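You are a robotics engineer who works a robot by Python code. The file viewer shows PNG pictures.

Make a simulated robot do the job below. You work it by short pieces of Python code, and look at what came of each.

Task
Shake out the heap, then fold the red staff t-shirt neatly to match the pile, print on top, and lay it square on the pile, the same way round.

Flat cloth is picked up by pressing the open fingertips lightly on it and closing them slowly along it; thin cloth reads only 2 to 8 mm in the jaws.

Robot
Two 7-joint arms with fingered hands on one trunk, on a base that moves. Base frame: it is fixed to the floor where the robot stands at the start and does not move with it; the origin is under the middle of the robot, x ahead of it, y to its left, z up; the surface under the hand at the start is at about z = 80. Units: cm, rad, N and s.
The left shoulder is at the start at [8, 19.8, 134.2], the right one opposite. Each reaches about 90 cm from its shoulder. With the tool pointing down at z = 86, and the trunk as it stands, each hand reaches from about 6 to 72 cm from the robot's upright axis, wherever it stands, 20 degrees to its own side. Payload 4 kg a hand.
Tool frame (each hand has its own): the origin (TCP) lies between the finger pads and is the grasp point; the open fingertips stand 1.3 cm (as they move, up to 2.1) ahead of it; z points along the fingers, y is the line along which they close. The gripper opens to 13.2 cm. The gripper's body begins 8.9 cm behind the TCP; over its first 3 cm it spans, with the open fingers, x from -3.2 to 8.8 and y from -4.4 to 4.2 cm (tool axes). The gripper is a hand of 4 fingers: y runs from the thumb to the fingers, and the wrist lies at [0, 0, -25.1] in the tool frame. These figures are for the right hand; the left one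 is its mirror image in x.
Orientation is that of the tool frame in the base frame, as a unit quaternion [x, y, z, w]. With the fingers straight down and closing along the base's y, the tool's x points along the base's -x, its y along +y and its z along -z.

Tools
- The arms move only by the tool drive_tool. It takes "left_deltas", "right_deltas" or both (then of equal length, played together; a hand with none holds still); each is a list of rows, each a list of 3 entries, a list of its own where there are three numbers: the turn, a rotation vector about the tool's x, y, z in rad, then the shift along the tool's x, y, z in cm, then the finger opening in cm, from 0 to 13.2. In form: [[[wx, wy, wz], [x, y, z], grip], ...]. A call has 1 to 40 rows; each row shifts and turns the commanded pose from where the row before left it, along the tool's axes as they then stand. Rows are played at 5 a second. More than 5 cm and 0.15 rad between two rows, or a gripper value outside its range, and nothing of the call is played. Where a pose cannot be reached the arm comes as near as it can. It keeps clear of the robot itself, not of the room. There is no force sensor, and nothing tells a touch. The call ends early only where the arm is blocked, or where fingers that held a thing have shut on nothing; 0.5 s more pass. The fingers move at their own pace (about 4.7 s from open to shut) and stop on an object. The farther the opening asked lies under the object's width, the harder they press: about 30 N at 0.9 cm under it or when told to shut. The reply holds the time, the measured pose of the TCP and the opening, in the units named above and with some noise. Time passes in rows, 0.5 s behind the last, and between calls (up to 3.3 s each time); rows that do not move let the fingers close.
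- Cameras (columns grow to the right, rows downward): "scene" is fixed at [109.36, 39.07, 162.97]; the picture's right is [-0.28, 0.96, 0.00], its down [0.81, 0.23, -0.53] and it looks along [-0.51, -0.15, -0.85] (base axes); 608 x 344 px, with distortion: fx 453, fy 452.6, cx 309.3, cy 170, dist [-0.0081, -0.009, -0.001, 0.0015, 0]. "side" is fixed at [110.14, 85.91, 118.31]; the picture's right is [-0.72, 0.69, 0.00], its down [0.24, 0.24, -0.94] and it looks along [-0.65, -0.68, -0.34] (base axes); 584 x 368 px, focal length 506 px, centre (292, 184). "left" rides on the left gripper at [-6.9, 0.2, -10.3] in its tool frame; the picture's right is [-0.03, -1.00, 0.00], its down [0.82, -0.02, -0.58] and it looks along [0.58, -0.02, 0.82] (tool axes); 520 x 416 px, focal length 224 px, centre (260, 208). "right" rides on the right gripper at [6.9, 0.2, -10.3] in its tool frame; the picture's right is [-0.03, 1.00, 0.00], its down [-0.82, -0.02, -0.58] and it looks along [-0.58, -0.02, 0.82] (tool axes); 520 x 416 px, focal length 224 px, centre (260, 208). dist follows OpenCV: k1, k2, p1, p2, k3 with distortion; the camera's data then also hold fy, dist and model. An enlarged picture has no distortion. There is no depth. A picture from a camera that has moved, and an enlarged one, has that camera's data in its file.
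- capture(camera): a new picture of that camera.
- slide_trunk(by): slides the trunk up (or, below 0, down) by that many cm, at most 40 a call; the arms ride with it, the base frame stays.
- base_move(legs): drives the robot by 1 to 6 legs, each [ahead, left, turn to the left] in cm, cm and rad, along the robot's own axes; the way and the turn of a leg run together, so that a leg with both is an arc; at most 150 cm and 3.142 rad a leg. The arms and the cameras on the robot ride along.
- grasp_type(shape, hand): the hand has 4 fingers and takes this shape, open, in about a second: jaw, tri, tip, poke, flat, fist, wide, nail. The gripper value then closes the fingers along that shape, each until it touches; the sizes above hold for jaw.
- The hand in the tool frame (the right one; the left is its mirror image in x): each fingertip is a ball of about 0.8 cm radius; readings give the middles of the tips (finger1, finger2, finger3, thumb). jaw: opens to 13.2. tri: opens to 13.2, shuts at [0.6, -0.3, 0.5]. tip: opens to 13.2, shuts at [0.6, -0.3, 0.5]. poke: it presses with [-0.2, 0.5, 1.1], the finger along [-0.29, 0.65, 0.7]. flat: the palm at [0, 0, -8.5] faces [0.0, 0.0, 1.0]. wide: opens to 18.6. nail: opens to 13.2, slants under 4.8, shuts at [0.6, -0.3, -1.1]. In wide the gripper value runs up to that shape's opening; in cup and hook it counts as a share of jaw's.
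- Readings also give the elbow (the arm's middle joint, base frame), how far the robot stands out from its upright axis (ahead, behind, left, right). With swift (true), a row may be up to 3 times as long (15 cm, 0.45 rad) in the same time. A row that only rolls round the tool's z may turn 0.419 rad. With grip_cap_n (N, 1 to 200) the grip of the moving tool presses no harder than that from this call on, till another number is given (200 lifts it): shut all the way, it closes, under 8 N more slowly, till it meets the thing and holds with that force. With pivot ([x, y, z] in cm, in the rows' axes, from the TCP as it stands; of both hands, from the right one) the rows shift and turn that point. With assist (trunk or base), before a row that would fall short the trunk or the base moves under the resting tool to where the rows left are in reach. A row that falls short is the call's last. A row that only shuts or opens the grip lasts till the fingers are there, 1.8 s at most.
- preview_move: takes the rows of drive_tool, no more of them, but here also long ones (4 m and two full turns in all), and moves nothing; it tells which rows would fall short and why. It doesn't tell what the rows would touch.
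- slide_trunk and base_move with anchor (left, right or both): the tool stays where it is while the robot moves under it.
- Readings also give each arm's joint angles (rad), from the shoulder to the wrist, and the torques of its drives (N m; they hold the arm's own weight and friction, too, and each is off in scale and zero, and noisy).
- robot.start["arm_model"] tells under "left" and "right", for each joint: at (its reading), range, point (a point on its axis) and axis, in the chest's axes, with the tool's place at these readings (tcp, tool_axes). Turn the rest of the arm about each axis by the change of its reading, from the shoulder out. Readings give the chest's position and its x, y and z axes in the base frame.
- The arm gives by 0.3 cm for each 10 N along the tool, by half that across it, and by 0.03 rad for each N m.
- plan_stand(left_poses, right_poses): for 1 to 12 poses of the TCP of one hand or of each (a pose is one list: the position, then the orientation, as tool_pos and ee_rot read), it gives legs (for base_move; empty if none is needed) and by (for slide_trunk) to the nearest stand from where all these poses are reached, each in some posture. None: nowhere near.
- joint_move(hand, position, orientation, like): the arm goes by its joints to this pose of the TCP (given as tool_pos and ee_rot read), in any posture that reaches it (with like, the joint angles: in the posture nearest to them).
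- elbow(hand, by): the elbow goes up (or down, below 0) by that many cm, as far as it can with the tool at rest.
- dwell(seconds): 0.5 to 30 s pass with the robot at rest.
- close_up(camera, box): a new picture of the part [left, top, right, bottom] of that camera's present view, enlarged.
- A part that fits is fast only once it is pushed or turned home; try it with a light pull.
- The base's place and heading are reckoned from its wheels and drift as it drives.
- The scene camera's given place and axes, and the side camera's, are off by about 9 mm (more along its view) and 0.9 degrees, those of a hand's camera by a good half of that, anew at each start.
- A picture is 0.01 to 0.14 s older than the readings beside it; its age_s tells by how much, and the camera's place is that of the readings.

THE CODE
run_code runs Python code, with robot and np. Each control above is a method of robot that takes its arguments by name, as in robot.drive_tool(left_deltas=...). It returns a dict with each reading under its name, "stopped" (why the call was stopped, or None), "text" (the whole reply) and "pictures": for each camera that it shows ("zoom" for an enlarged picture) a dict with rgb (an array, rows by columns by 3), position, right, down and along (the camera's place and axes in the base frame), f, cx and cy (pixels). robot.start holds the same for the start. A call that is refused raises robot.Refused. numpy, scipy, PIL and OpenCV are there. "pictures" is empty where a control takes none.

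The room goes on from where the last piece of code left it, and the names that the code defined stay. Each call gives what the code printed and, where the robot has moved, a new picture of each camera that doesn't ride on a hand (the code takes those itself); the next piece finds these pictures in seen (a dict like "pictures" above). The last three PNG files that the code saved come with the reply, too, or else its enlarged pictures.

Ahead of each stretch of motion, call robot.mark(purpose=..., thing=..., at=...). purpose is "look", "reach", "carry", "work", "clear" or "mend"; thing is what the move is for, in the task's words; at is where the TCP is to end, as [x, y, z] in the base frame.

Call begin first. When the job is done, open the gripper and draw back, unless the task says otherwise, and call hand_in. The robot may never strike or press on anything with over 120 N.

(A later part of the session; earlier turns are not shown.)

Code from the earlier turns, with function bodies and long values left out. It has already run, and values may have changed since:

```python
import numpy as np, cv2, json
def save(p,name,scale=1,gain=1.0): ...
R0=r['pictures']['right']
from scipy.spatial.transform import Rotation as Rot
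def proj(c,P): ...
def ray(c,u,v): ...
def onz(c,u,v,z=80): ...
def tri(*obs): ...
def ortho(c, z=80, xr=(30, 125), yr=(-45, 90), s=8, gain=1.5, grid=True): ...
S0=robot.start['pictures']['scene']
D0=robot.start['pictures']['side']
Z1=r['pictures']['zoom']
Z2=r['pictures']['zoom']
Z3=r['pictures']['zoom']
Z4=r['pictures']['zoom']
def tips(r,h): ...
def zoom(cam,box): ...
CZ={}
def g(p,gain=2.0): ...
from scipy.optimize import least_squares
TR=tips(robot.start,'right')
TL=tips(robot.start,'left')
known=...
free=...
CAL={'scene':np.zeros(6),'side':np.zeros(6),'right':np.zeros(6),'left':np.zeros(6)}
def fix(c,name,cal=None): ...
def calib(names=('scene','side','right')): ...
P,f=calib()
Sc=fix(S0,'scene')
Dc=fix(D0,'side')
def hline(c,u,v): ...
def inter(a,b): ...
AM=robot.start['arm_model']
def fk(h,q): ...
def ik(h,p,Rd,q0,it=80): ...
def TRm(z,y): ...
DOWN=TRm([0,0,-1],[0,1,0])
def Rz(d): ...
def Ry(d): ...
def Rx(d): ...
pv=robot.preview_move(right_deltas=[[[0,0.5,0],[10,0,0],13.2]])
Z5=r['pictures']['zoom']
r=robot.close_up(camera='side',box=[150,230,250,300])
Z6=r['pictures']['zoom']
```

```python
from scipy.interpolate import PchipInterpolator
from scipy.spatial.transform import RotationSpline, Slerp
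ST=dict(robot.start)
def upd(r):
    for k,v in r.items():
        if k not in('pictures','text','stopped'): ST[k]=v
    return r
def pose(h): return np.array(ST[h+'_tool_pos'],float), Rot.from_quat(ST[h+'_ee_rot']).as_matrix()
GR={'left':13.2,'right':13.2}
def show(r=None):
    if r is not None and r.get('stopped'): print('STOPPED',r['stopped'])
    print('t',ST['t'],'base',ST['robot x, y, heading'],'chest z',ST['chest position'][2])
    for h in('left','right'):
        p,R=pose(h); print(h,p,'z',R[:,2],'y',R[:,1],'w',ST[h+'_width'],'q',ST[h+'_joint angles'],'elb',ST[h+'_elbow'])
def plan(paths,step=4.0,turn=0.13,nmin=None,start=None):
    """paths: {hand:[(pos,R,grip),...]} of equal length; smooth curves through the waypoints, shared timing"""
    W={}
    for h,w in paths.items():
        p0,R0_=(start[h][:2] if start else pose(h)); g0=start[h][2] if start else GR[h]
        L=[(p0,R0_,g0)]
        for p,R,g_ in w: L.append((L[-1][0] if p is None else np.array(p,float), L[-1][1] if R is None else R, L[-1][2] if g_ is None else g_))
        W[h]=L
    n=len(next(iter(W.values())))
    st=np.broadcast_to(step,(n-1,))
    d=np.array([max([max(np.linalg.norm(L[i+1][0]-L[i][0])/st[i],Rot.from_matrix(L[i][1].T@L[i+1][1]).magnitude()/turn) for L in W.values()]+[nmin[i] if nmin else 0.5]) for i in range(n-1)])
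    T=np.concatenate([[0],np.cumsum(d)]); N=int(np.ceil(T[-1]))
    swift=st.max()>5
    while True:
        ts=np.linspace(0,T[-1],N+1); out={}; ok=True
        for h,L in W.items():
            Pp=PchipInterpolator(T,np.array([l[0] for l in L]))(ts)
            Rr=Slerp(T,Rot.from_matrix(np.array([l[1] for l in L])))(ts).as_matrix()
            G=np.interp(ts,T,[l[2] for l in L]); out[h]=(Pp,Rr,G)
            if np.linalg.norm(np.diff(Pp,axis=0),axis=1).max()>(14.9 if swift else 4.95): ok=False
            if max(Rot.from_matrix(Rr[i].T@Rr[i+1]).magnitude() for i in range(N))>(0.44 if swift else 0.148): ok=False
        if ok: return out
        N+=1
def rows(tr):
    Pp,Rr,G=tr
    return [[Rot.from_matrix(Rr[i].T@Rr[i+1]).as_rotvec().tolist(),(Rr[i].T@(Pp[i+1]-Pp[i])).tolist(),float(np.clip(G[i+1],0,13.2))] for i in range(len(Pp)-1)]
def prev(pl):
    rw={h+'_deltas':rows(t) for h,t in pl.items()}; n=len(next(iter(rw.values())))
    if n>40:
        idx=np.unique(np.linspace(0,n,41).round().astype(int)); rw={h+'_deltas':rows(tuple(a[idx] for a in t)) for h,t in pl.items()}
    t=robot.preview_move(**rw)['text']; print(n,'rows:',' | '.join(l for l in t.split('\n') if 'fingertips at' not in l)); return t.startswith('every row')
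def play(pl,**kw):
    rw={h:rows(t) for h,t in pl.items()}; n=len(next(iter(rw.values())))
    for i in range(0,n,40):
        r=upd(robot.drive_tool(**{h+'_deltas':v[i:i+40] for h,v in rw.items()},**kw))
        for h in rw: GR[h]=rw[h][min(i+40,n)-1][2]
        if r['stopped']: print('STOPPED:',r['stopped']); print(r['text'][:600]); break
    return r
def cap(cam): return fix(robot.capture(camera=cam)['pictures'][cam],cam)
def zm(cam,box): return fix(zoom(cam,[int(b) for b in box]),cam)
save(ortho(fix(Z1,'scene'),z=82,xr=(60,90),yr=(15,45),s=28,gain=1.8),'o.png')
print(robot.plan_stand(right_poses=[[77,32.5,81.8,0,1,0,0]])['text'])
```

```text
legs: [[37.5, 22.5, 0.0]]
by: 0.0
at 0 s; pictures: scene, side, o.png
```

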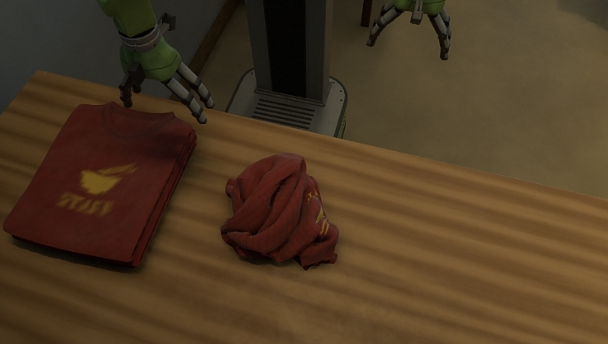

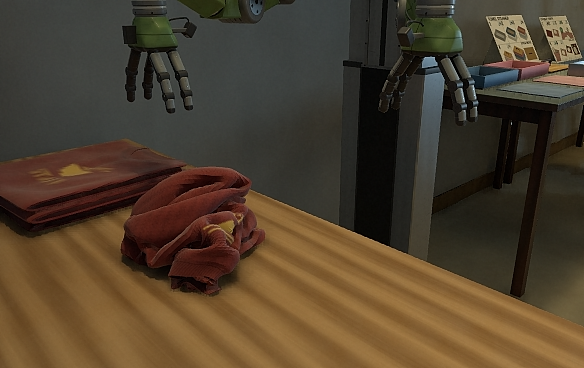

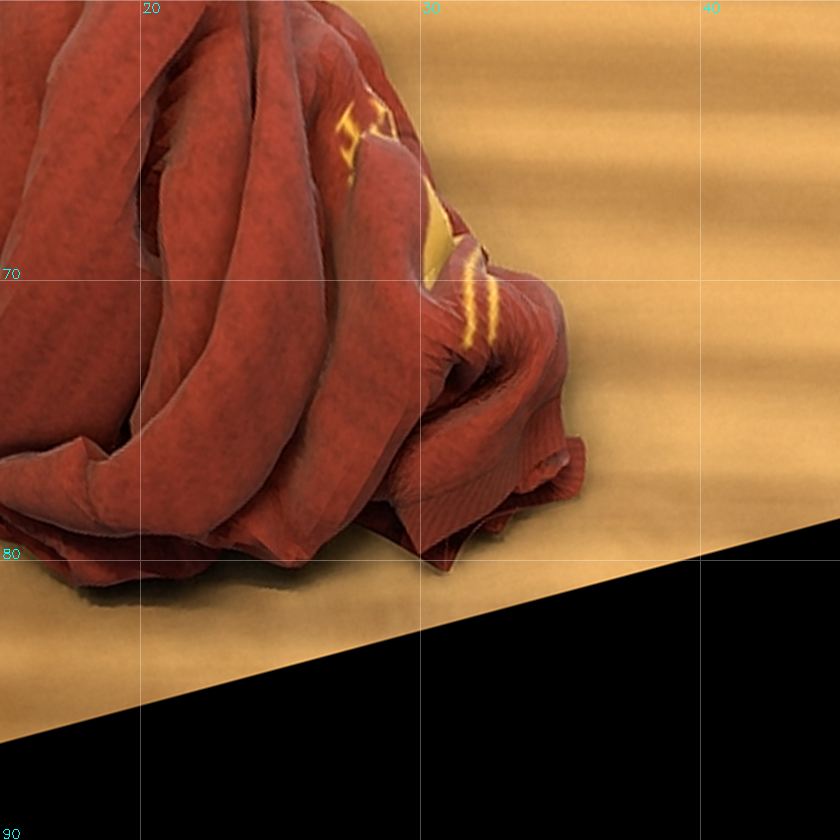

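```python
robot.mark(purpose='reach',thing='collar of the red t-shirt',at=[77,32.7,82])
r=upd(robot.base_move(legs=[[16,47,0]])); show(r)
R1=cap('right'); save(R1,'r.png',2,1.1)
save(ortho(R1,z=82,xr=(60,90),yr=(15,45),s=28,gain=1.1),'o.png')
```

```text
t 3.3 base [15.57, 47.07, 0.001] chest z 134.18
left [50.57 86.78 99.99] z [-0.  0. -1.] y [ 0.  1. -0.] w 13.19 q [0.656, -0.735, 1.667, 1.107, 1.22, -2.779, 2.131] elb [27.5, 69.3, 114.6]
right [77.93 46.07 99.88] z [-0.  0. -1.] y [ 0.  1. -0.] w 13.19 q [-0.342, 0.691, 0.429, 0.831, 2.121, 2.546, 0.894] elb [49.7, 36.3, 117.2]
at 3 s; pictures: scene, side, r.png, o.png
```

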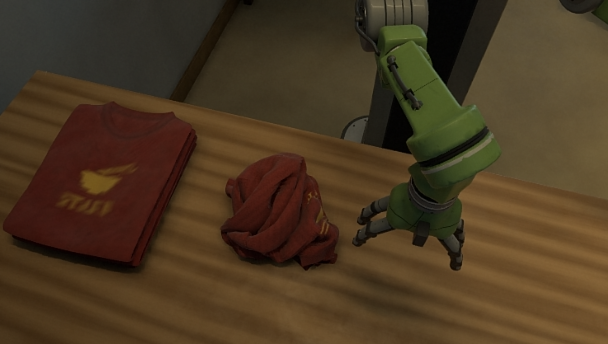

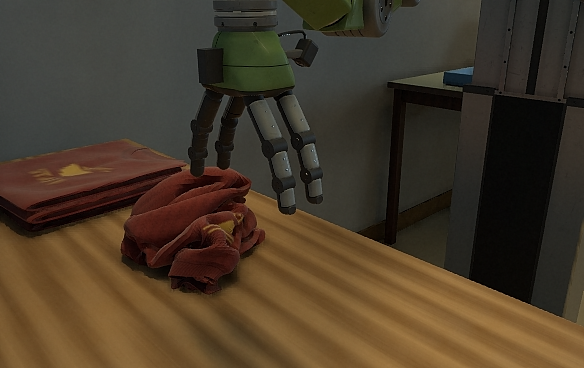

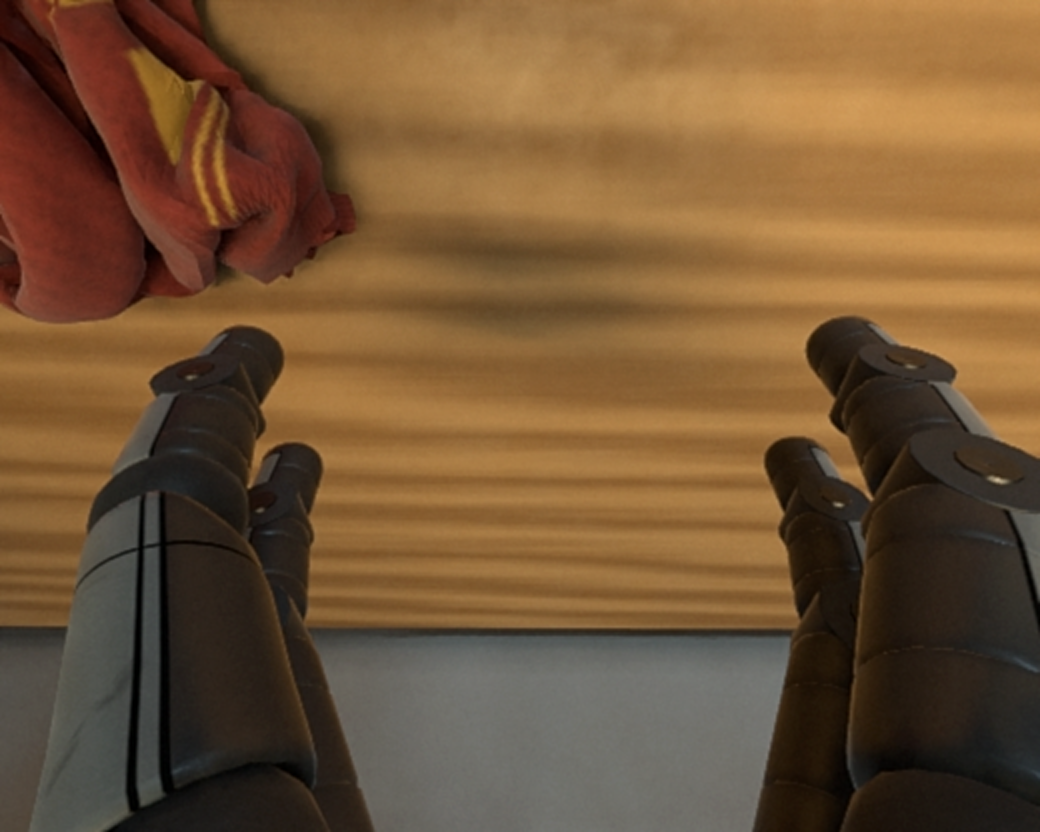

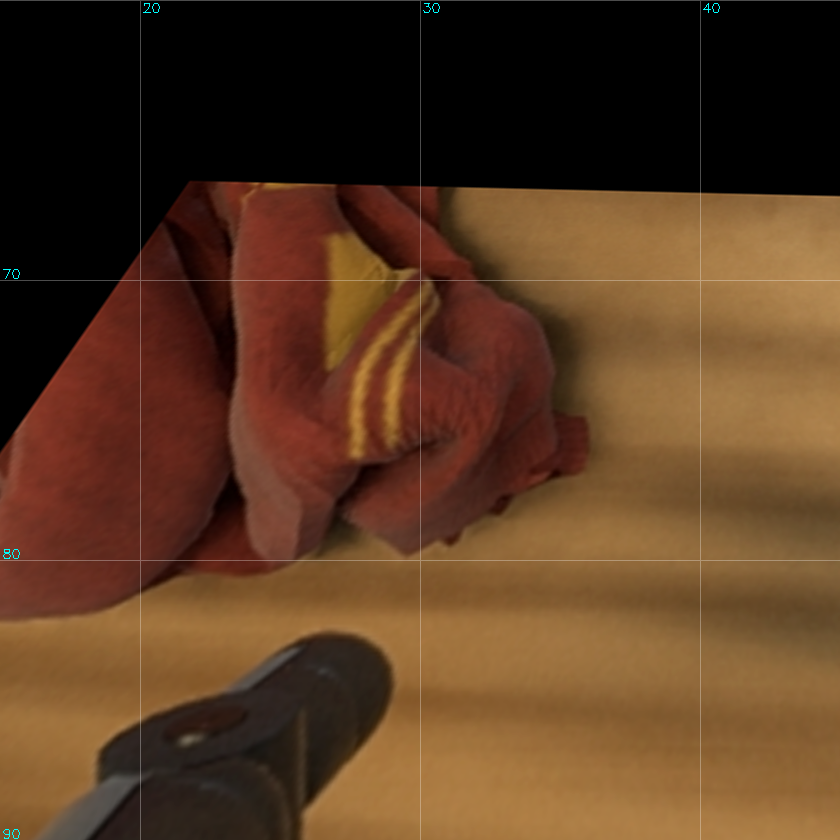

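```python
Rg=Rz(35)@DOWN
pl=plan({'right':[([77.6,33.6,91],Rg,7.5),([77.2,32.8,82.6],Rg,7.5)]},step=[3,2.0])
if prev(pl):
    r=play(pl); show(r); print(ST['right_fingertips'],ST['right_joint torques'])
    save(cap('right'),'r.png',2,1.1)
    save(zm('side',[130,190,290,310]),'z.png',2,1.7)
```

```text
10 rows: every row is in reach
t 6.2 base [15.58, 47.1, 0.001] chest z 134.18
left [50.64 87.01 99.88] z [-0. -0. -1.] y [ 0.  1. -0.] w 13.19 q [0.658, -0.731, 1.665, 1.105, 1.218, -2.779, 2.131] elb [27.5, 69.4, 114.6]
right [77.16 32.88 82.58] z [-0. -0. -1.] y [-0.58  0.82  0.  ] w 7.55 q [-0.108, 0.527, 0.244, 0.841, 2.494, 1.974, 0.414] elb [46.6, 29.6, 110.2]
[[1.83, 4.52, 0.51], [-1.77, 4.46, 0.5], [-1.85, -4.5, 0.5], [1.78, -4.61, 0.58]] [-0.16, 15.8, 11.84, 6.66, -0.01, -0.03, -0.21]
at 6 s; pictures: scene, side, r.png, z.png
```

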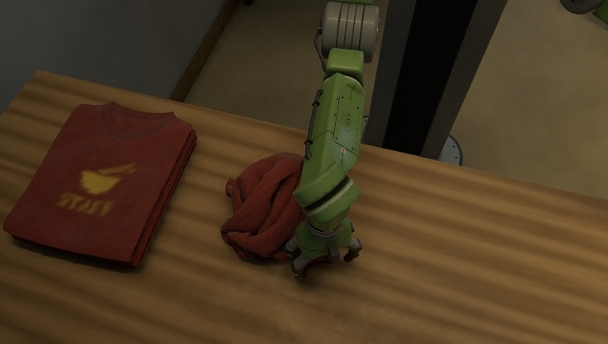

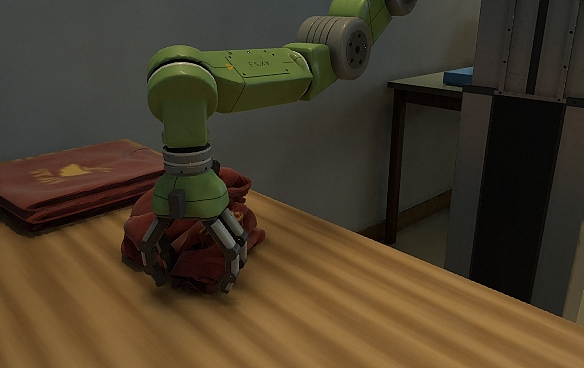

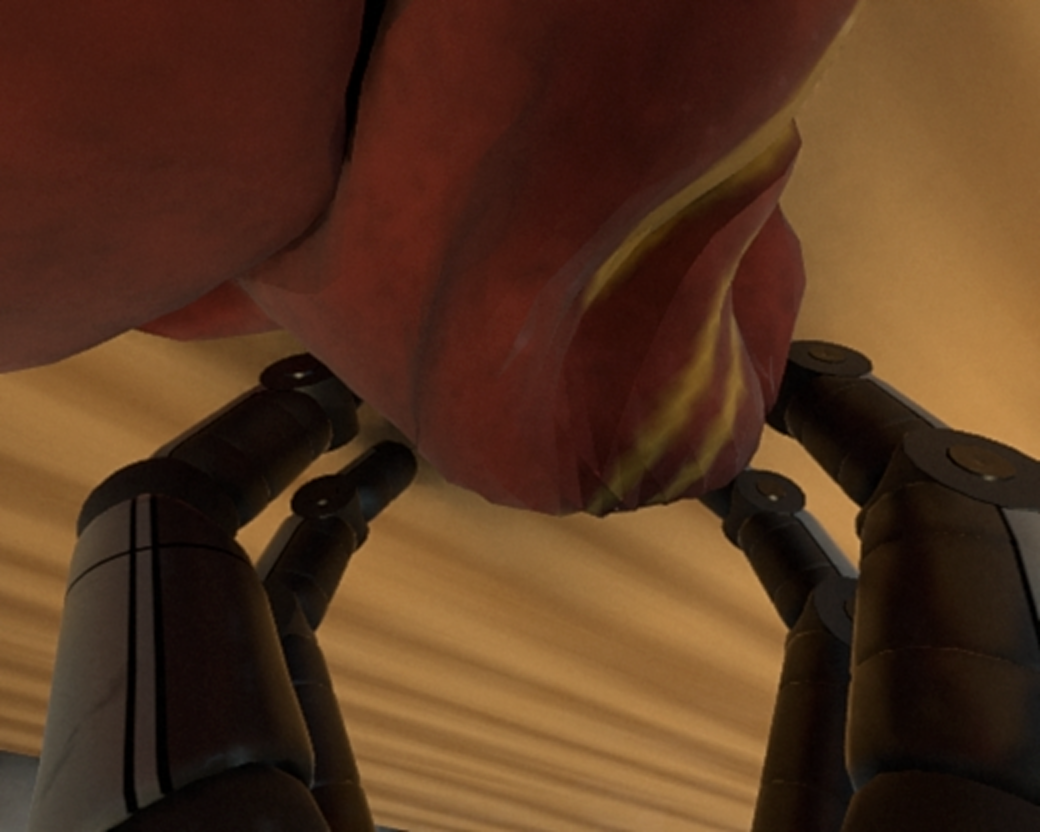

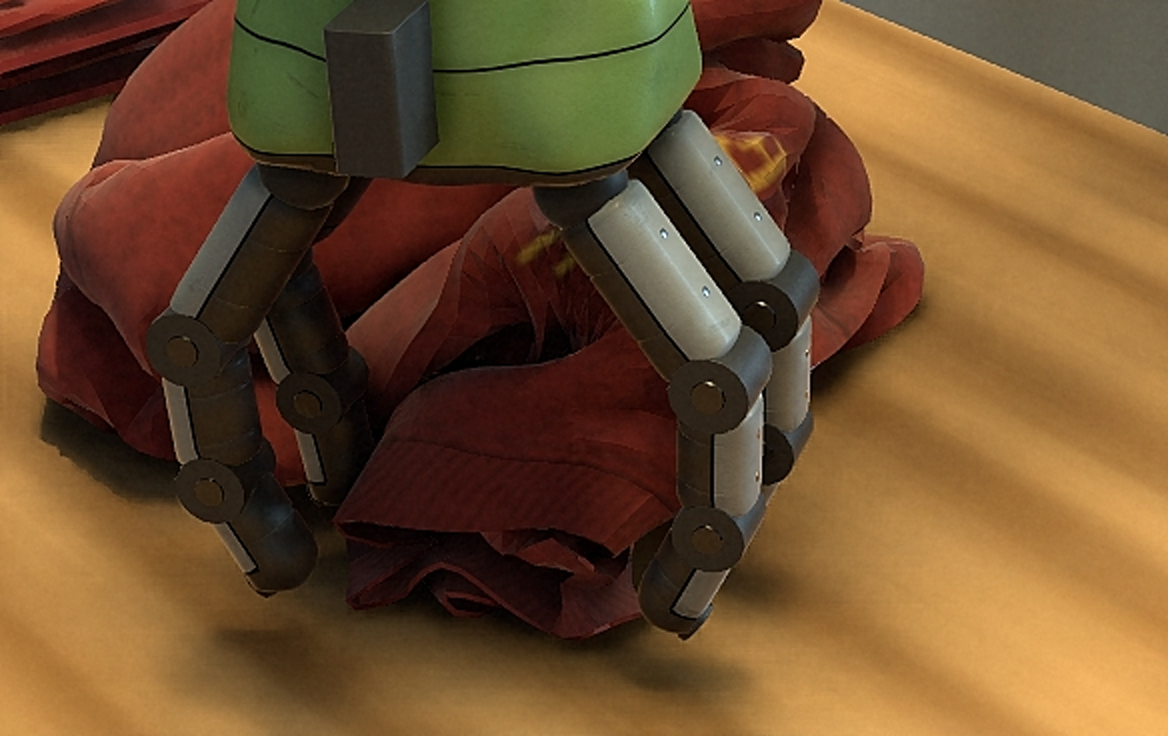

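```python
pl=plan({'right':[([76.6,32.4,81.6],Rg,7.3),(None,None,0)]},step=1.0,nmin=[2,13])
r=play(pl); r=upd(robot.drive_tool(right_deltas=[[[0,0,0],[0,0,0],0]])); show(r); print(ST['right_fingertips'],ST['right_joint torques'])
save(zm('side',[130,190,290,310]),'z.png',2,1.9)
```

```text
t 11.9 base [15.58, 47.1, 0.001] chest z 134.18
left [50.62 87.   99.89] z [-0. -0. -1.] y [ 0.  1. -0.] w 13.19 q [0.658, -0.731, 1.665, 1.105, 1.218, -2.779, 2.131] elb [27.5, 69.4, 114.6]
right [76.6  32.4  81.72] z [ 0.  0. -1.] y [-0.58  0.82 -0.  ] w 1.46 q [-0.101, 0.496, 0.246, 0.866, 2.505, 1.955, 0.415] elb [45.8, 29.3, 109.5]
[[1.8, 1.0, 0.2], [-1.87, 0.92, 0.22], [-1.83, -0.81, 0.27], [1.76, -1.18, 0.28]] [-0.64, 15.47, 11.13, 6.2, 0.1, -0.05, -0.19]
at 12 s; pictures: scene, side, z.png
```

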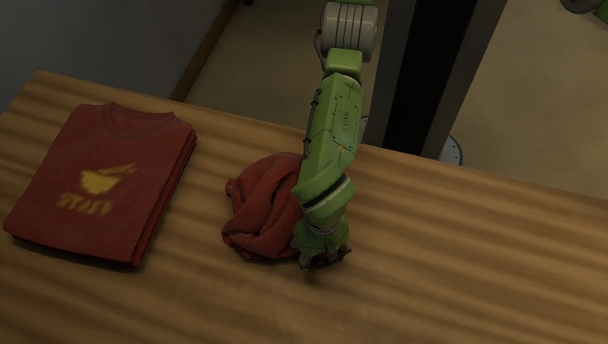

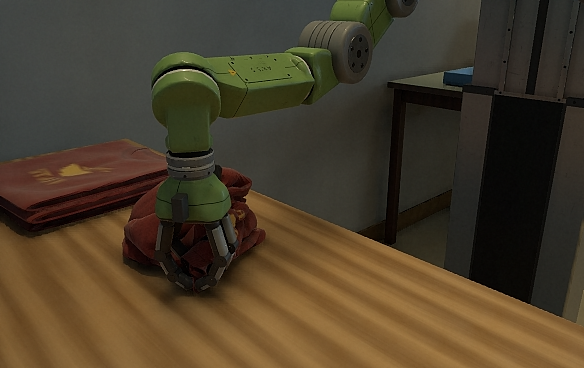

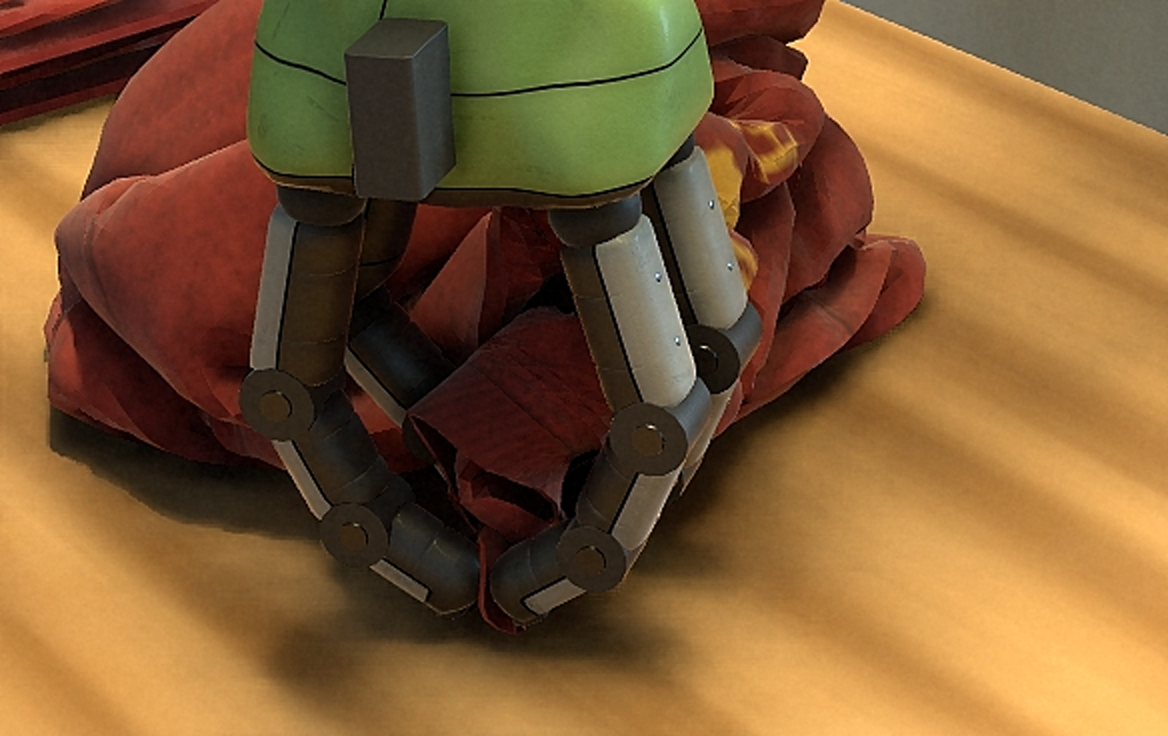

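```python
pl=plan({'right':[([73,35,97],Rz(45)@DOWN,0),([66,42,115],Rz(100)@DOWN,0),([62,46,123],Rz(170)@DOWN,0)]},step=4)
if prev(pl):
    robot.mark(purpose='work',thing='shake out the heap: lift the t-shirt by its collar',at=[62,46,123])
    r=play(pl); show(r)
```

```text
21 rows: right hand would fall short: row 9, 10, 11, 12, 13, 14, 15, 16, 18 (row 9: joint 3, 6 at its end (1 is at the shoulder); short by 0.8 cm and 0.035 rad; no clear posture reaches the last pose from here; with assist the robot looks for a place from which the rows are in reach)
at 12 s; pictures: scene, side
```

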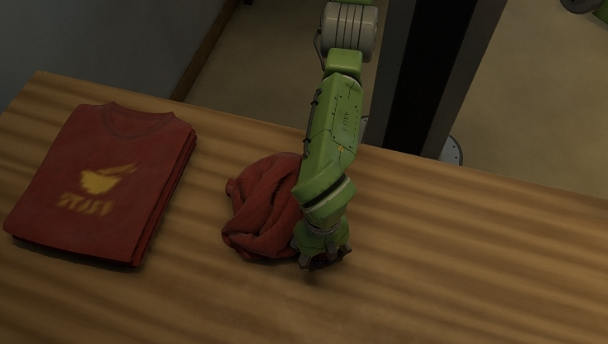

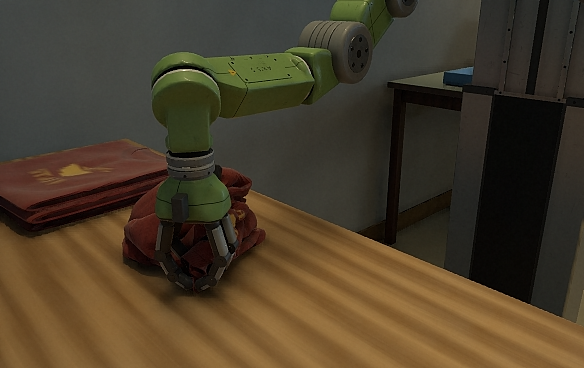

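```python
sh=np.array(AM['right']['point'][1])
def reachmap(tilt,side=0):
    R=Rx(side)@Ry(-tilt)@DOWN
    print('tilt',tilt,'side',side,' r=',list(range(10,95,10)))
    for z in range(40,-66,-10):
        s=''
        for r_ in range(10,95,10):
            ok=False
            for q0 in ([0,0.5,0.3,0.9,2.4,2.0,0.9],[0,0,1.2,1.2,1.2,2.6,1.5],[0,1.2,0.3,0.5,2.8,1.0,0.5]):
                q,e=ik('right',sh+np.array([r_,0,z]),R,q0,40)
                if e<0.3: ok=True;break
            s+=' #' if ok else ' .'
        print('%4d'%z,s)
for t in (0,25,50,90): reachmap(t)
```

```text
tilt 0 side 0  r= [10, 20, 30, 40, 50, 60, 70, 80, 90]
  40  . . . . . . . . .
  30  . . . . . . . . .
  20  . . . . . . . . .
  10  . . . . . . . . .
   0  . . . . . # . . .
 -10  . . . . . # . . .
 -20  . . . . # # . . .
 -30  . . . . # # . . .
 -40  # # # # # # . . .
 -50  # # # # # # . . .
 -60  # # # # # . . . .
tilt 25 side 0  r= [10, 20, 30, 40, 50, 60, 70, 80, 90]
  40  . . . . . . . . .
  30  . . . . . . . . .
  20  . . . . . . . . .
  10  . . . . . # . . .
   0  . . . . . # # . .
 -10  . . . . # # # . .
 -20  . . . # # # # . .
 -30  . # # # # # # . .
 -40  . # # # # # # . .
 -50  # # # # # # . . .
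 -60  # # # # # # . . .
tilt 50 side 0  r= [10, 20, 30, 40, 50, 60, 70, 80, 90]
  40  . . . . . . . . .
  30  . . . . # # . . .
  20  . . . . # # # . .
  10  . . . . # # # . .
   0  . . . . # # # # .
 -10  . . # # # # # # .
 -20  . . # # # # # # .
 -30  . . # # # # # # .
 -40  . . # # # # # . .
 -50  # # . . # . . . .
 -60  . # # # . . . . .
tilt 90 side 0  r= [10, 20, 30, 40, 50, 60, 70, 80, 90]
  40  . . . # # # # . .
  30  . . . # # # # # .
  20  . . . # # # # # .
  10  . . # # # # # # .
   0  . . . # # # # . .
 -10  . . . # # # . . .
 -20  . . # . . . # # .
 -30  . . # # # # # . .
 -40  . . . . # . . . .
 -50  . . . . . . . . .
 -60  . . . . . . . . .
at 12 s; pictures: none, as the robot has not moved
```

```python
robot.mark(purpose='work',thing='shake out the heap: lift the t-shirt by its collar',at=[64,46,120])
r=upd(robot.slide_trunk(by=8.8))
pl=plan({'right':[([72,37,105],Ry(-10)@Rz(80)@DOWN,0),([64,46,120],Ry(-32)@Rz(170)@DOWN,0)]},step=4)
if prev(pl):
    r=play(pl)
show(r)
```

```text
19 rows: every row is in reach
t 17.9 base [15.58, 47.1, 0.001] chest z 143.01
left [ 50.62  86.99 108.7 ] z [-0. -0. -1.] y [ 0.  1. -0.] w 13.19 q [0.654, -0.728, 1.665, 1.1, 1.215, -2.775, 2.129] elb [27.6, 69.4, 123.4]
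right [ 63.94  46.13 120.03] z [ 0.53 -0.   -0.85] y [-0.15 -0.99 -0.09] w 1.36 q [-0.621, -0.489, 1.518, 1.318, 1.923, 2.372, -1.841] elb [30.7, 32.0, 122.6]
at 18 s; pictures: scene, side
```

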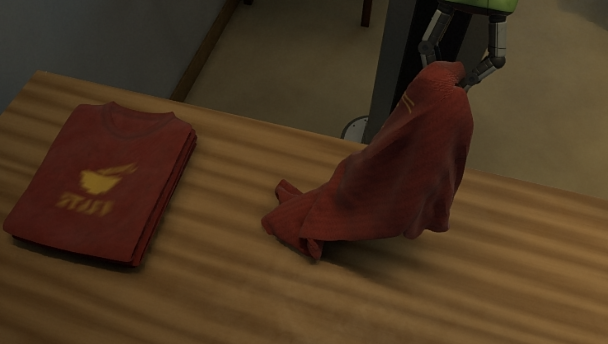

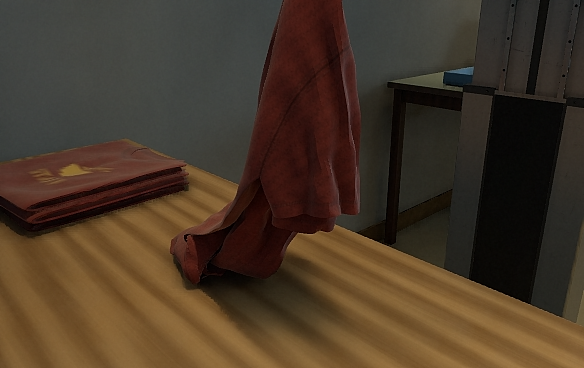

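```python
robot.mark(purpose='work',thing='shake out the heap: let the t-shirt hang free and shake it',at=[30,46,116])
r=upd(robot.base_move(legs=[[-33,0,0]]))
p,R=pose('right')
def shake_rows(R,seq,g_):
    return [[[0,0,0],(R.T@np.array(d,float)).tolist(),g_] for d in seq]
seq=[[0,0,-10],[0,0,0],[0,0,10],[0,0,0],[0,0,-10],[0,0,0],[0,0,10],[0,0,0],[0,0,-6],[0,0,0]]
rw=shake_rows(R,seq,0)
t=robot.preview_move(right_deltas=rw)['text']; print(t)
if t.startswith('every row'):
    r=upd(robot.drive_tool(right_deltas=rw,swift=True))
show(r)
save(zm('side',[300,0,584,300]),'z1.png',2,2.0)
save(zm('scene',[330,0,560,200]),'z2.png',2,2.0)
```

```text
every row is in reach
right fingertips at the last pose, as now bent (base frame): [[32.1, 45.5, 114.7], [29.0, 46.2, 112.9], [29.3, 47.7, 112.9], [32.6, 47.3, 114.8]]
t 23.7 base [-17.65, 47.12, 0.001] chest z 143.29
left [ 17.03  87.38 108.69] z [-0. -0. -1.] y [-0.  1. -0.] w 13.19 q [0.654, -0.723, 1.648, 1.11, 1.211, -2.77, 2.126] elb [-6.0, 69.7, 123.5]
right [ 30.64  46.53 113.94] z [ 0.53  0.   -0.85] y [-0.14 -0.99 -0.09] w 1.36 q [-0.616, -0.485, 1.274, 1.454, 2.051, 2.199, -1.698] elb [-4.1, 31.3, 119.21]
at 24 s; pictures: scene, side, z1.png, z2.png
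```

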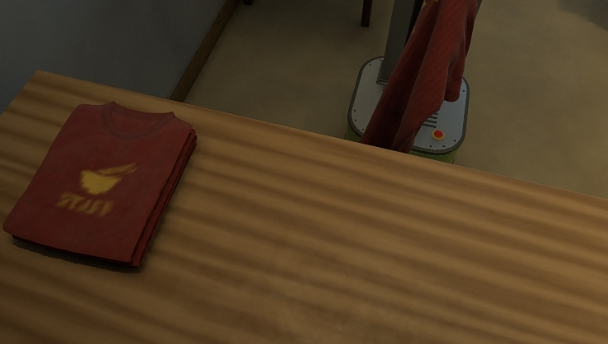

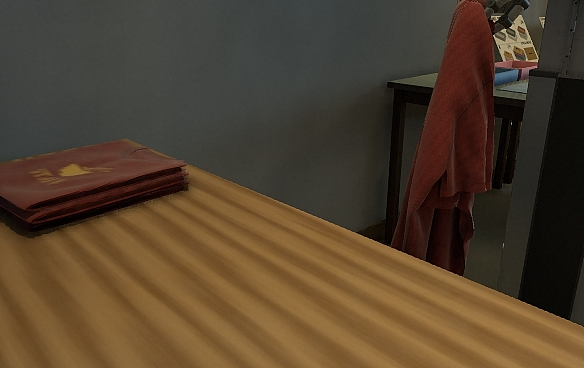

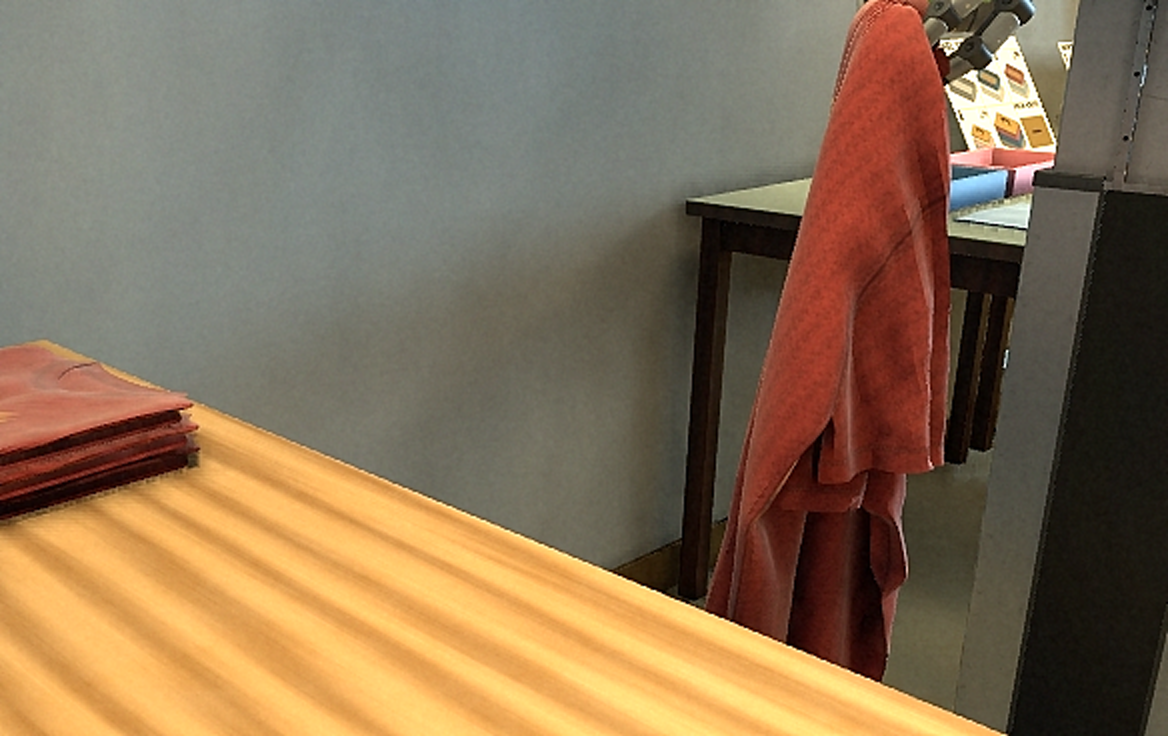

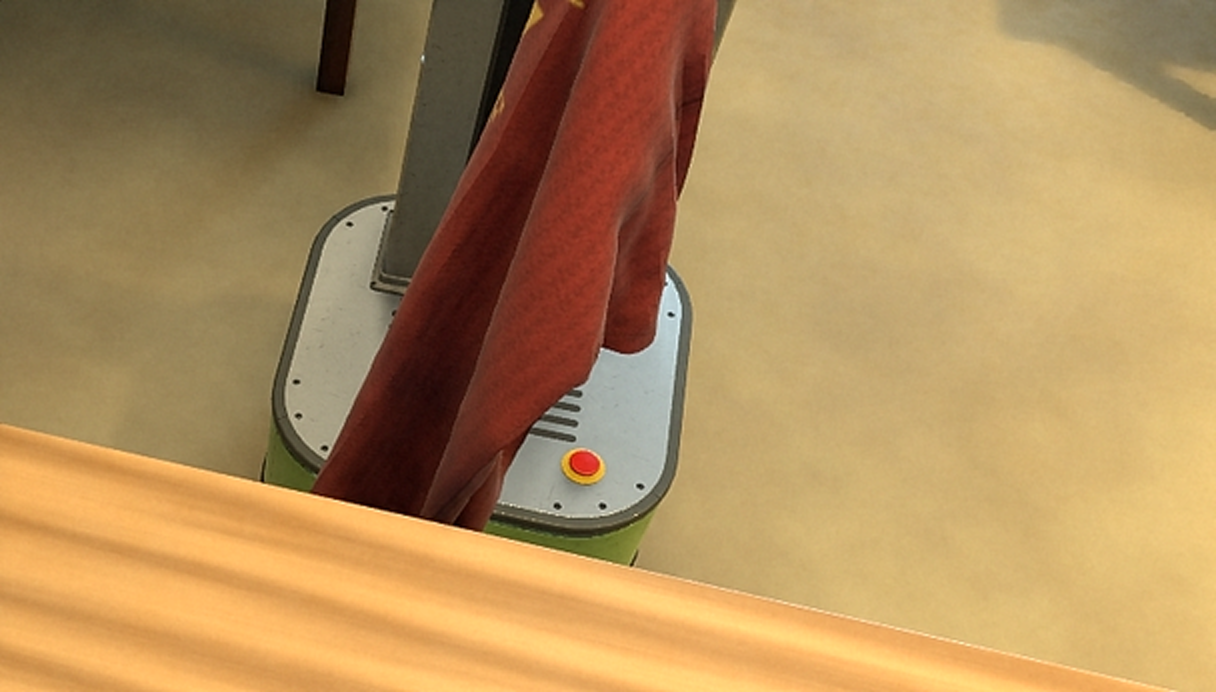

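```python
Rr=cap('right'); save(Rr,'r.png',2,1.3)
Zs=zm('side',[410,0,530,130]); save(Zs,'z1.png',2,2.0)
Zt=zm('side',[400,110,520,240]); save(Zt,'z2.png',2,2.2)
```

```text
at 25 s; pictures: r.png, z1.png, z2.png
```

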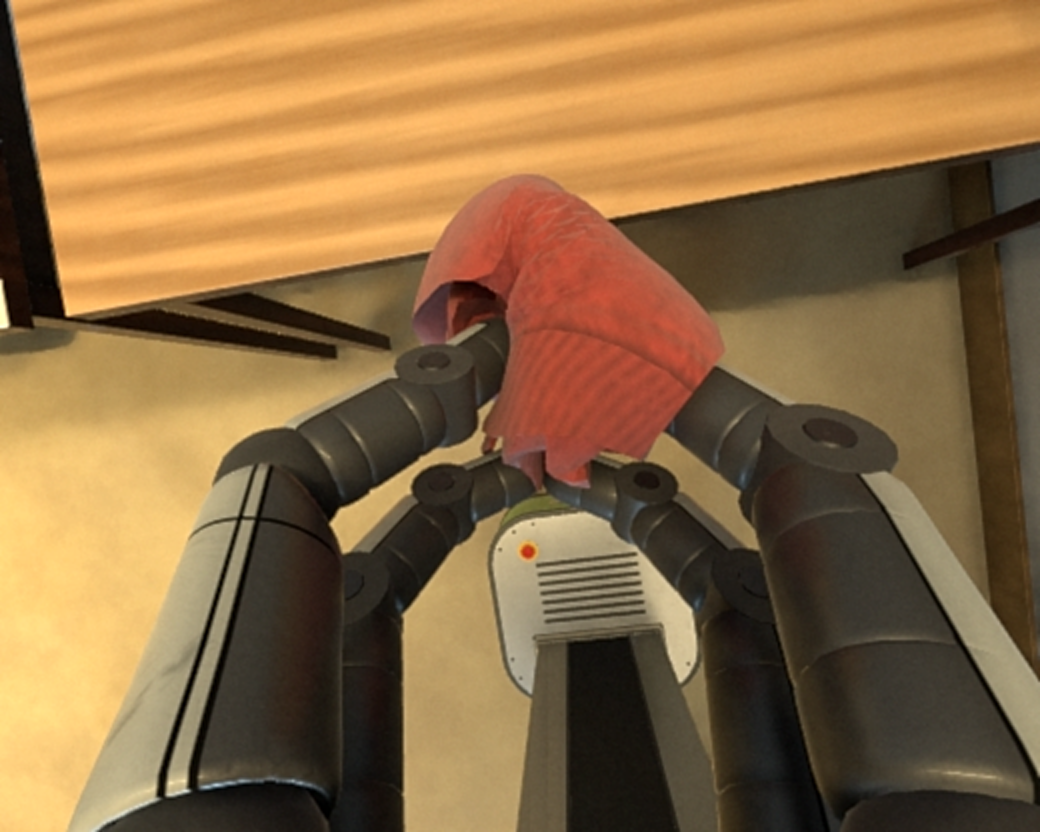

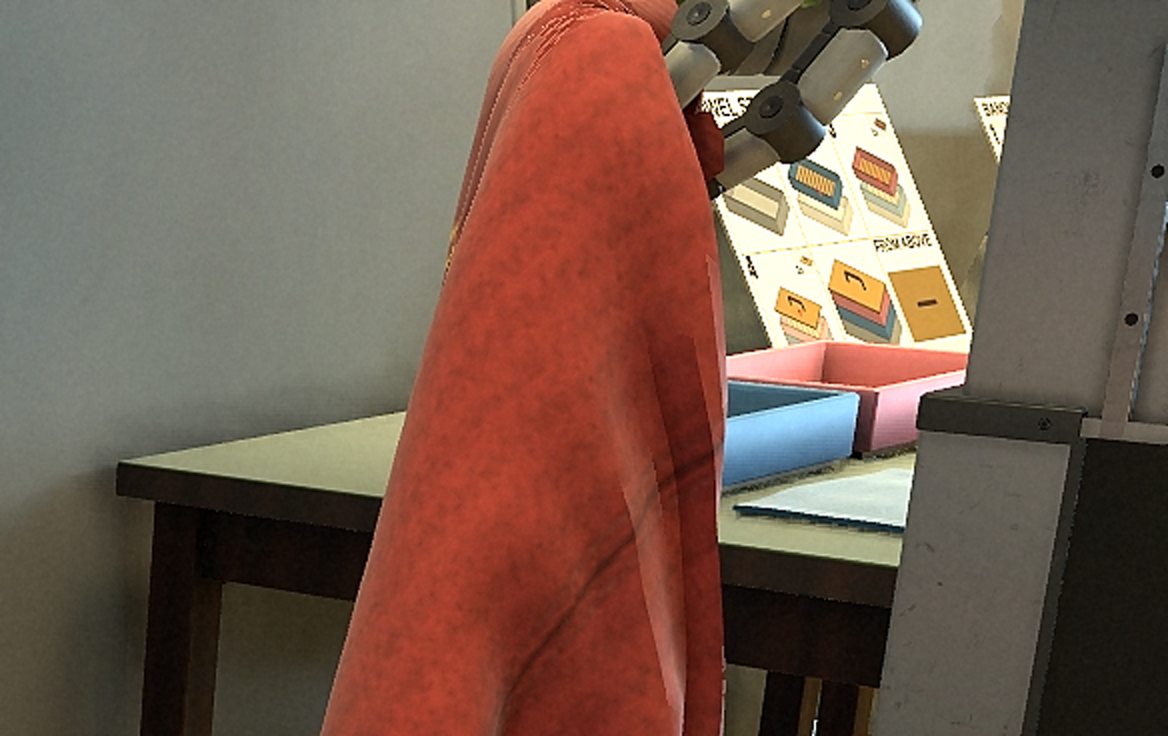

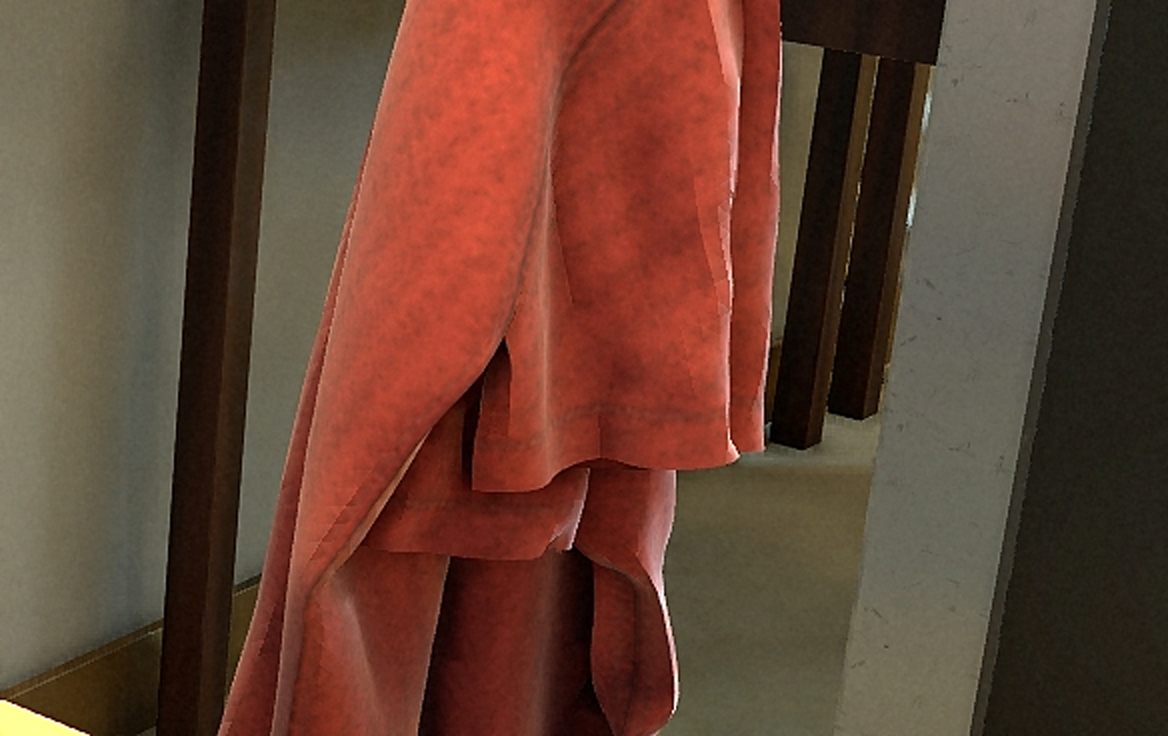

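```python
print('table corner',onz(Rr,33,157.5),onz(Rr,3,0),onz(Rr,500,75))
zL=np.array([0.45,-0.8,-0.35]); RL=TRm(zL,[0.87,0.49,0])
pl=plan({'left':[([21,66,105],RL,9)]},step=4)
if prev(pl):
    robot.mark(purpose='reach',thing="t-shirt's left shoulder",at=[29,50,102])
    r=play(pl); show(r)
    L1=cap('left'); save(L1,'l.png',2,1.5)
```

```text
table corner [ 48.54 100.38  80.  ] [ 83.36 100.03  80.  ] [46.51  4.11 80.  ]
13 rows: left hand would fall short: row 2, 3, 4 (row 2: the arm would meet the robot's body; short by 1.4 cm and 0.105 rad; another posture of the arm reaches the last pose; with assist the robot looks for a place from which the rows are in reach)
at 25 s; pictures: scene, side
```

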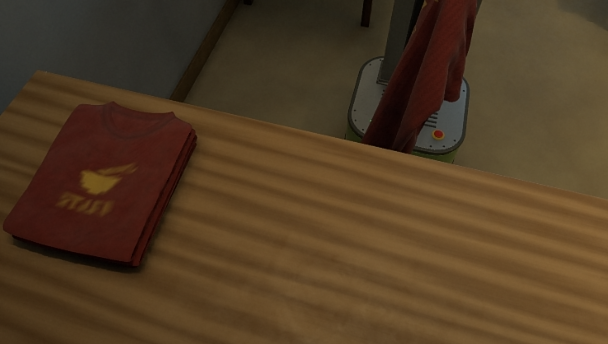

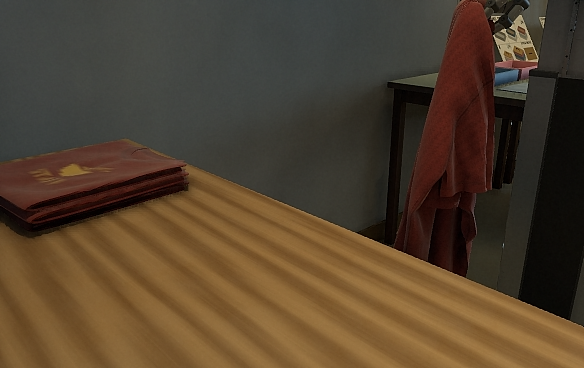

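```python
def mid(Ra,Rb,t=0.5): return Slerp([0,1],Rot.from_matrix(np.array([Ra,Rb])))(t).as_matrix()
for wp in ([24,81,104],[27,80,103],[30,80,102]):
    pl=plan({'left':[(wp,mid(pose('left')[1],RL,0.4),11),([21,66,105],RL,9)]},step=4)
    if prev(pl):
        robot.mark(purpose='reach',thing="t-shirt's left shoulder",at=[29,50,102])
        r=play(pl); show(r)
        L1=cap('left'); save(L1,'l.png',2,1.5); break
```

```text
13 rows: every row is in reach
STOPPED: stopped in row 13 (left hand): the arm was blocked (arm near the robot's body); the commanded pose is now the measured one
t: 28.1
left_tool_pos: [22.56, 69.82, 104.53]
left_ee_rot: [0.372, 0.777, -0.256, 0.438]
left_width: 5.95
left_shape: jaw
left_fingertips: [[-1.86, 3.52, 0.5], [1.76, 3.51, 0.51], [1.85, -3.34, 0.5], [-1.81, -3.98, 0.51]]
left_joint angles: [0.819, -0.737, 1.096, 1.36, 1.941, -2.321, 0.958]
left_joint torques: [-1.16, 4.89, 14.04, 6.13, 0.88, 0.75, -0.05]
left_elbow: [-10.9, 65.5, 115.9]
right_tool_pos: [30.68, 46.54, 113.93]
right_ee_rot: [0.958, -0.081, 0.273, -0.024]
right_width: 1.36
right_shape: jaw
right_fingertips: [[1.78, 0.8, 0.24], [-1.82, 0.68, 0.13], [-1.83, -0.81, 0.27], [2.03, -1
STOPPED stopped in row 13 (left hand): the arm was blocked (arm near the robot's body); the commanded pose is now the measured one
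t 28.1 base [-17.65, 47.12, 0.001] chest z 142.75
left [ 22.56  69.82 104.53] z [ 0.49 -0.72 -0.48] y [ 0.8   0.59 -0.07] w 5.95 q [0.819, -0.737, 1.096, 1.36, 1.941, -2.321, 0.958] elb [-10.9, 65.5, 115.9]
right [ 30.68  46.54 113.93] z [ 0.53  0.   -0.85] y [-0.14 -0.99 -0.09] w 1.36 q [-0.614, -0.482, 1.29, 1.445, 2.04, 2.217, -1.714] elb [-3.9, 31.4, 118.9]
at 28 s; pictures: scene, side, l.png
```

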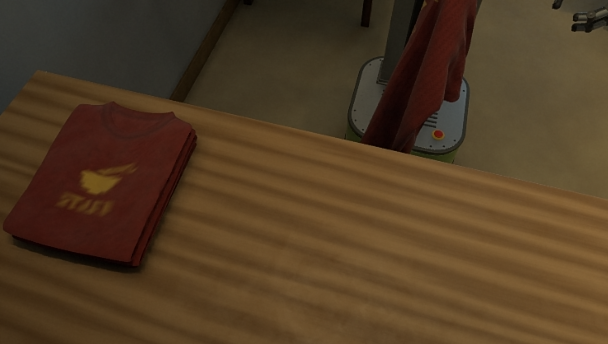

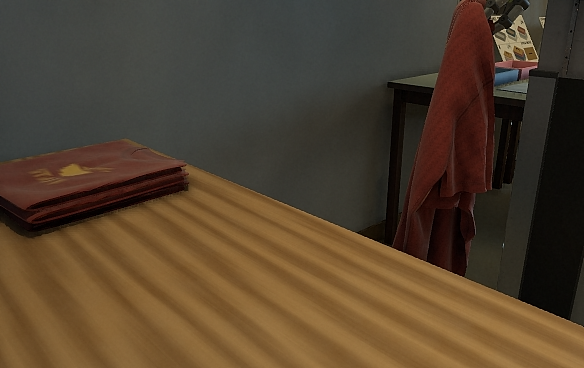

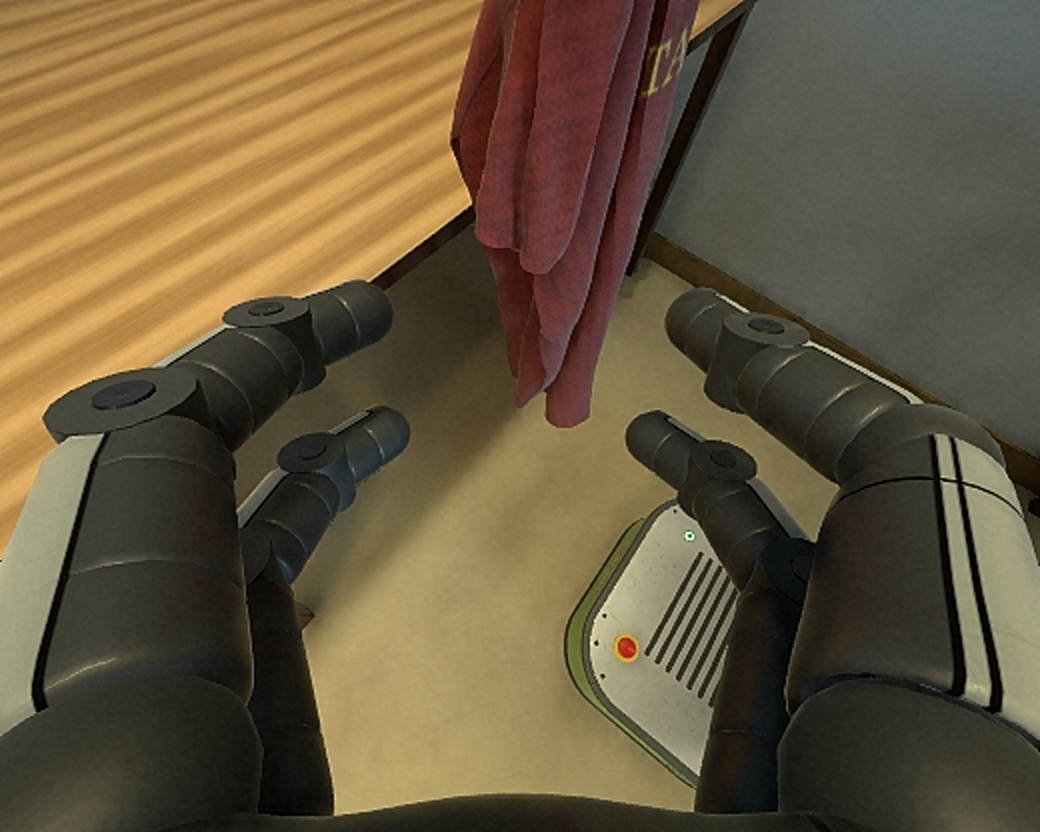

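```python
GR['left']=ST['left_width']
RL=TRm([0.3,-0.95,0.0],[0.95,0.3,0])
pl=plan({'left':[([26,65,101],RL,8)]},step=3,turn=0.1)
if prev(pl):
    r=play(pl); show(r)
    L1=cap('left'); save(L1,'l.png',2,1.5)
    save(zm('left',[150,0,370,176]),'z1.png',2,1.6)
```

```text
6 rows: every row is in reach
t 31.2 base [-17.65, 47.12, 0.001] chest z 142.75
left [ 25.89  64.94 100.94] z [ 0.31 -0.95  0.  ] y [0.95 0.31 0.  ] w 7.96 q [0.668, -0.25, 0.759, 0.759, 2.419, -2.466, 0.637] elb [-3.9, 71.4, 113.6]
right [ 30.64  46.54 113.95] z [ 0.53  0.   -0.85] y [-0.14 -0.99 -0.09] w 1.36 q [-0.616, -0.485, 1.292, 1.447, 2.039, 2.217, -1.714] elb [-4.0, 31.4, 118.9]
at 32 s; pictures: scene, side, l.png, z1.png
```

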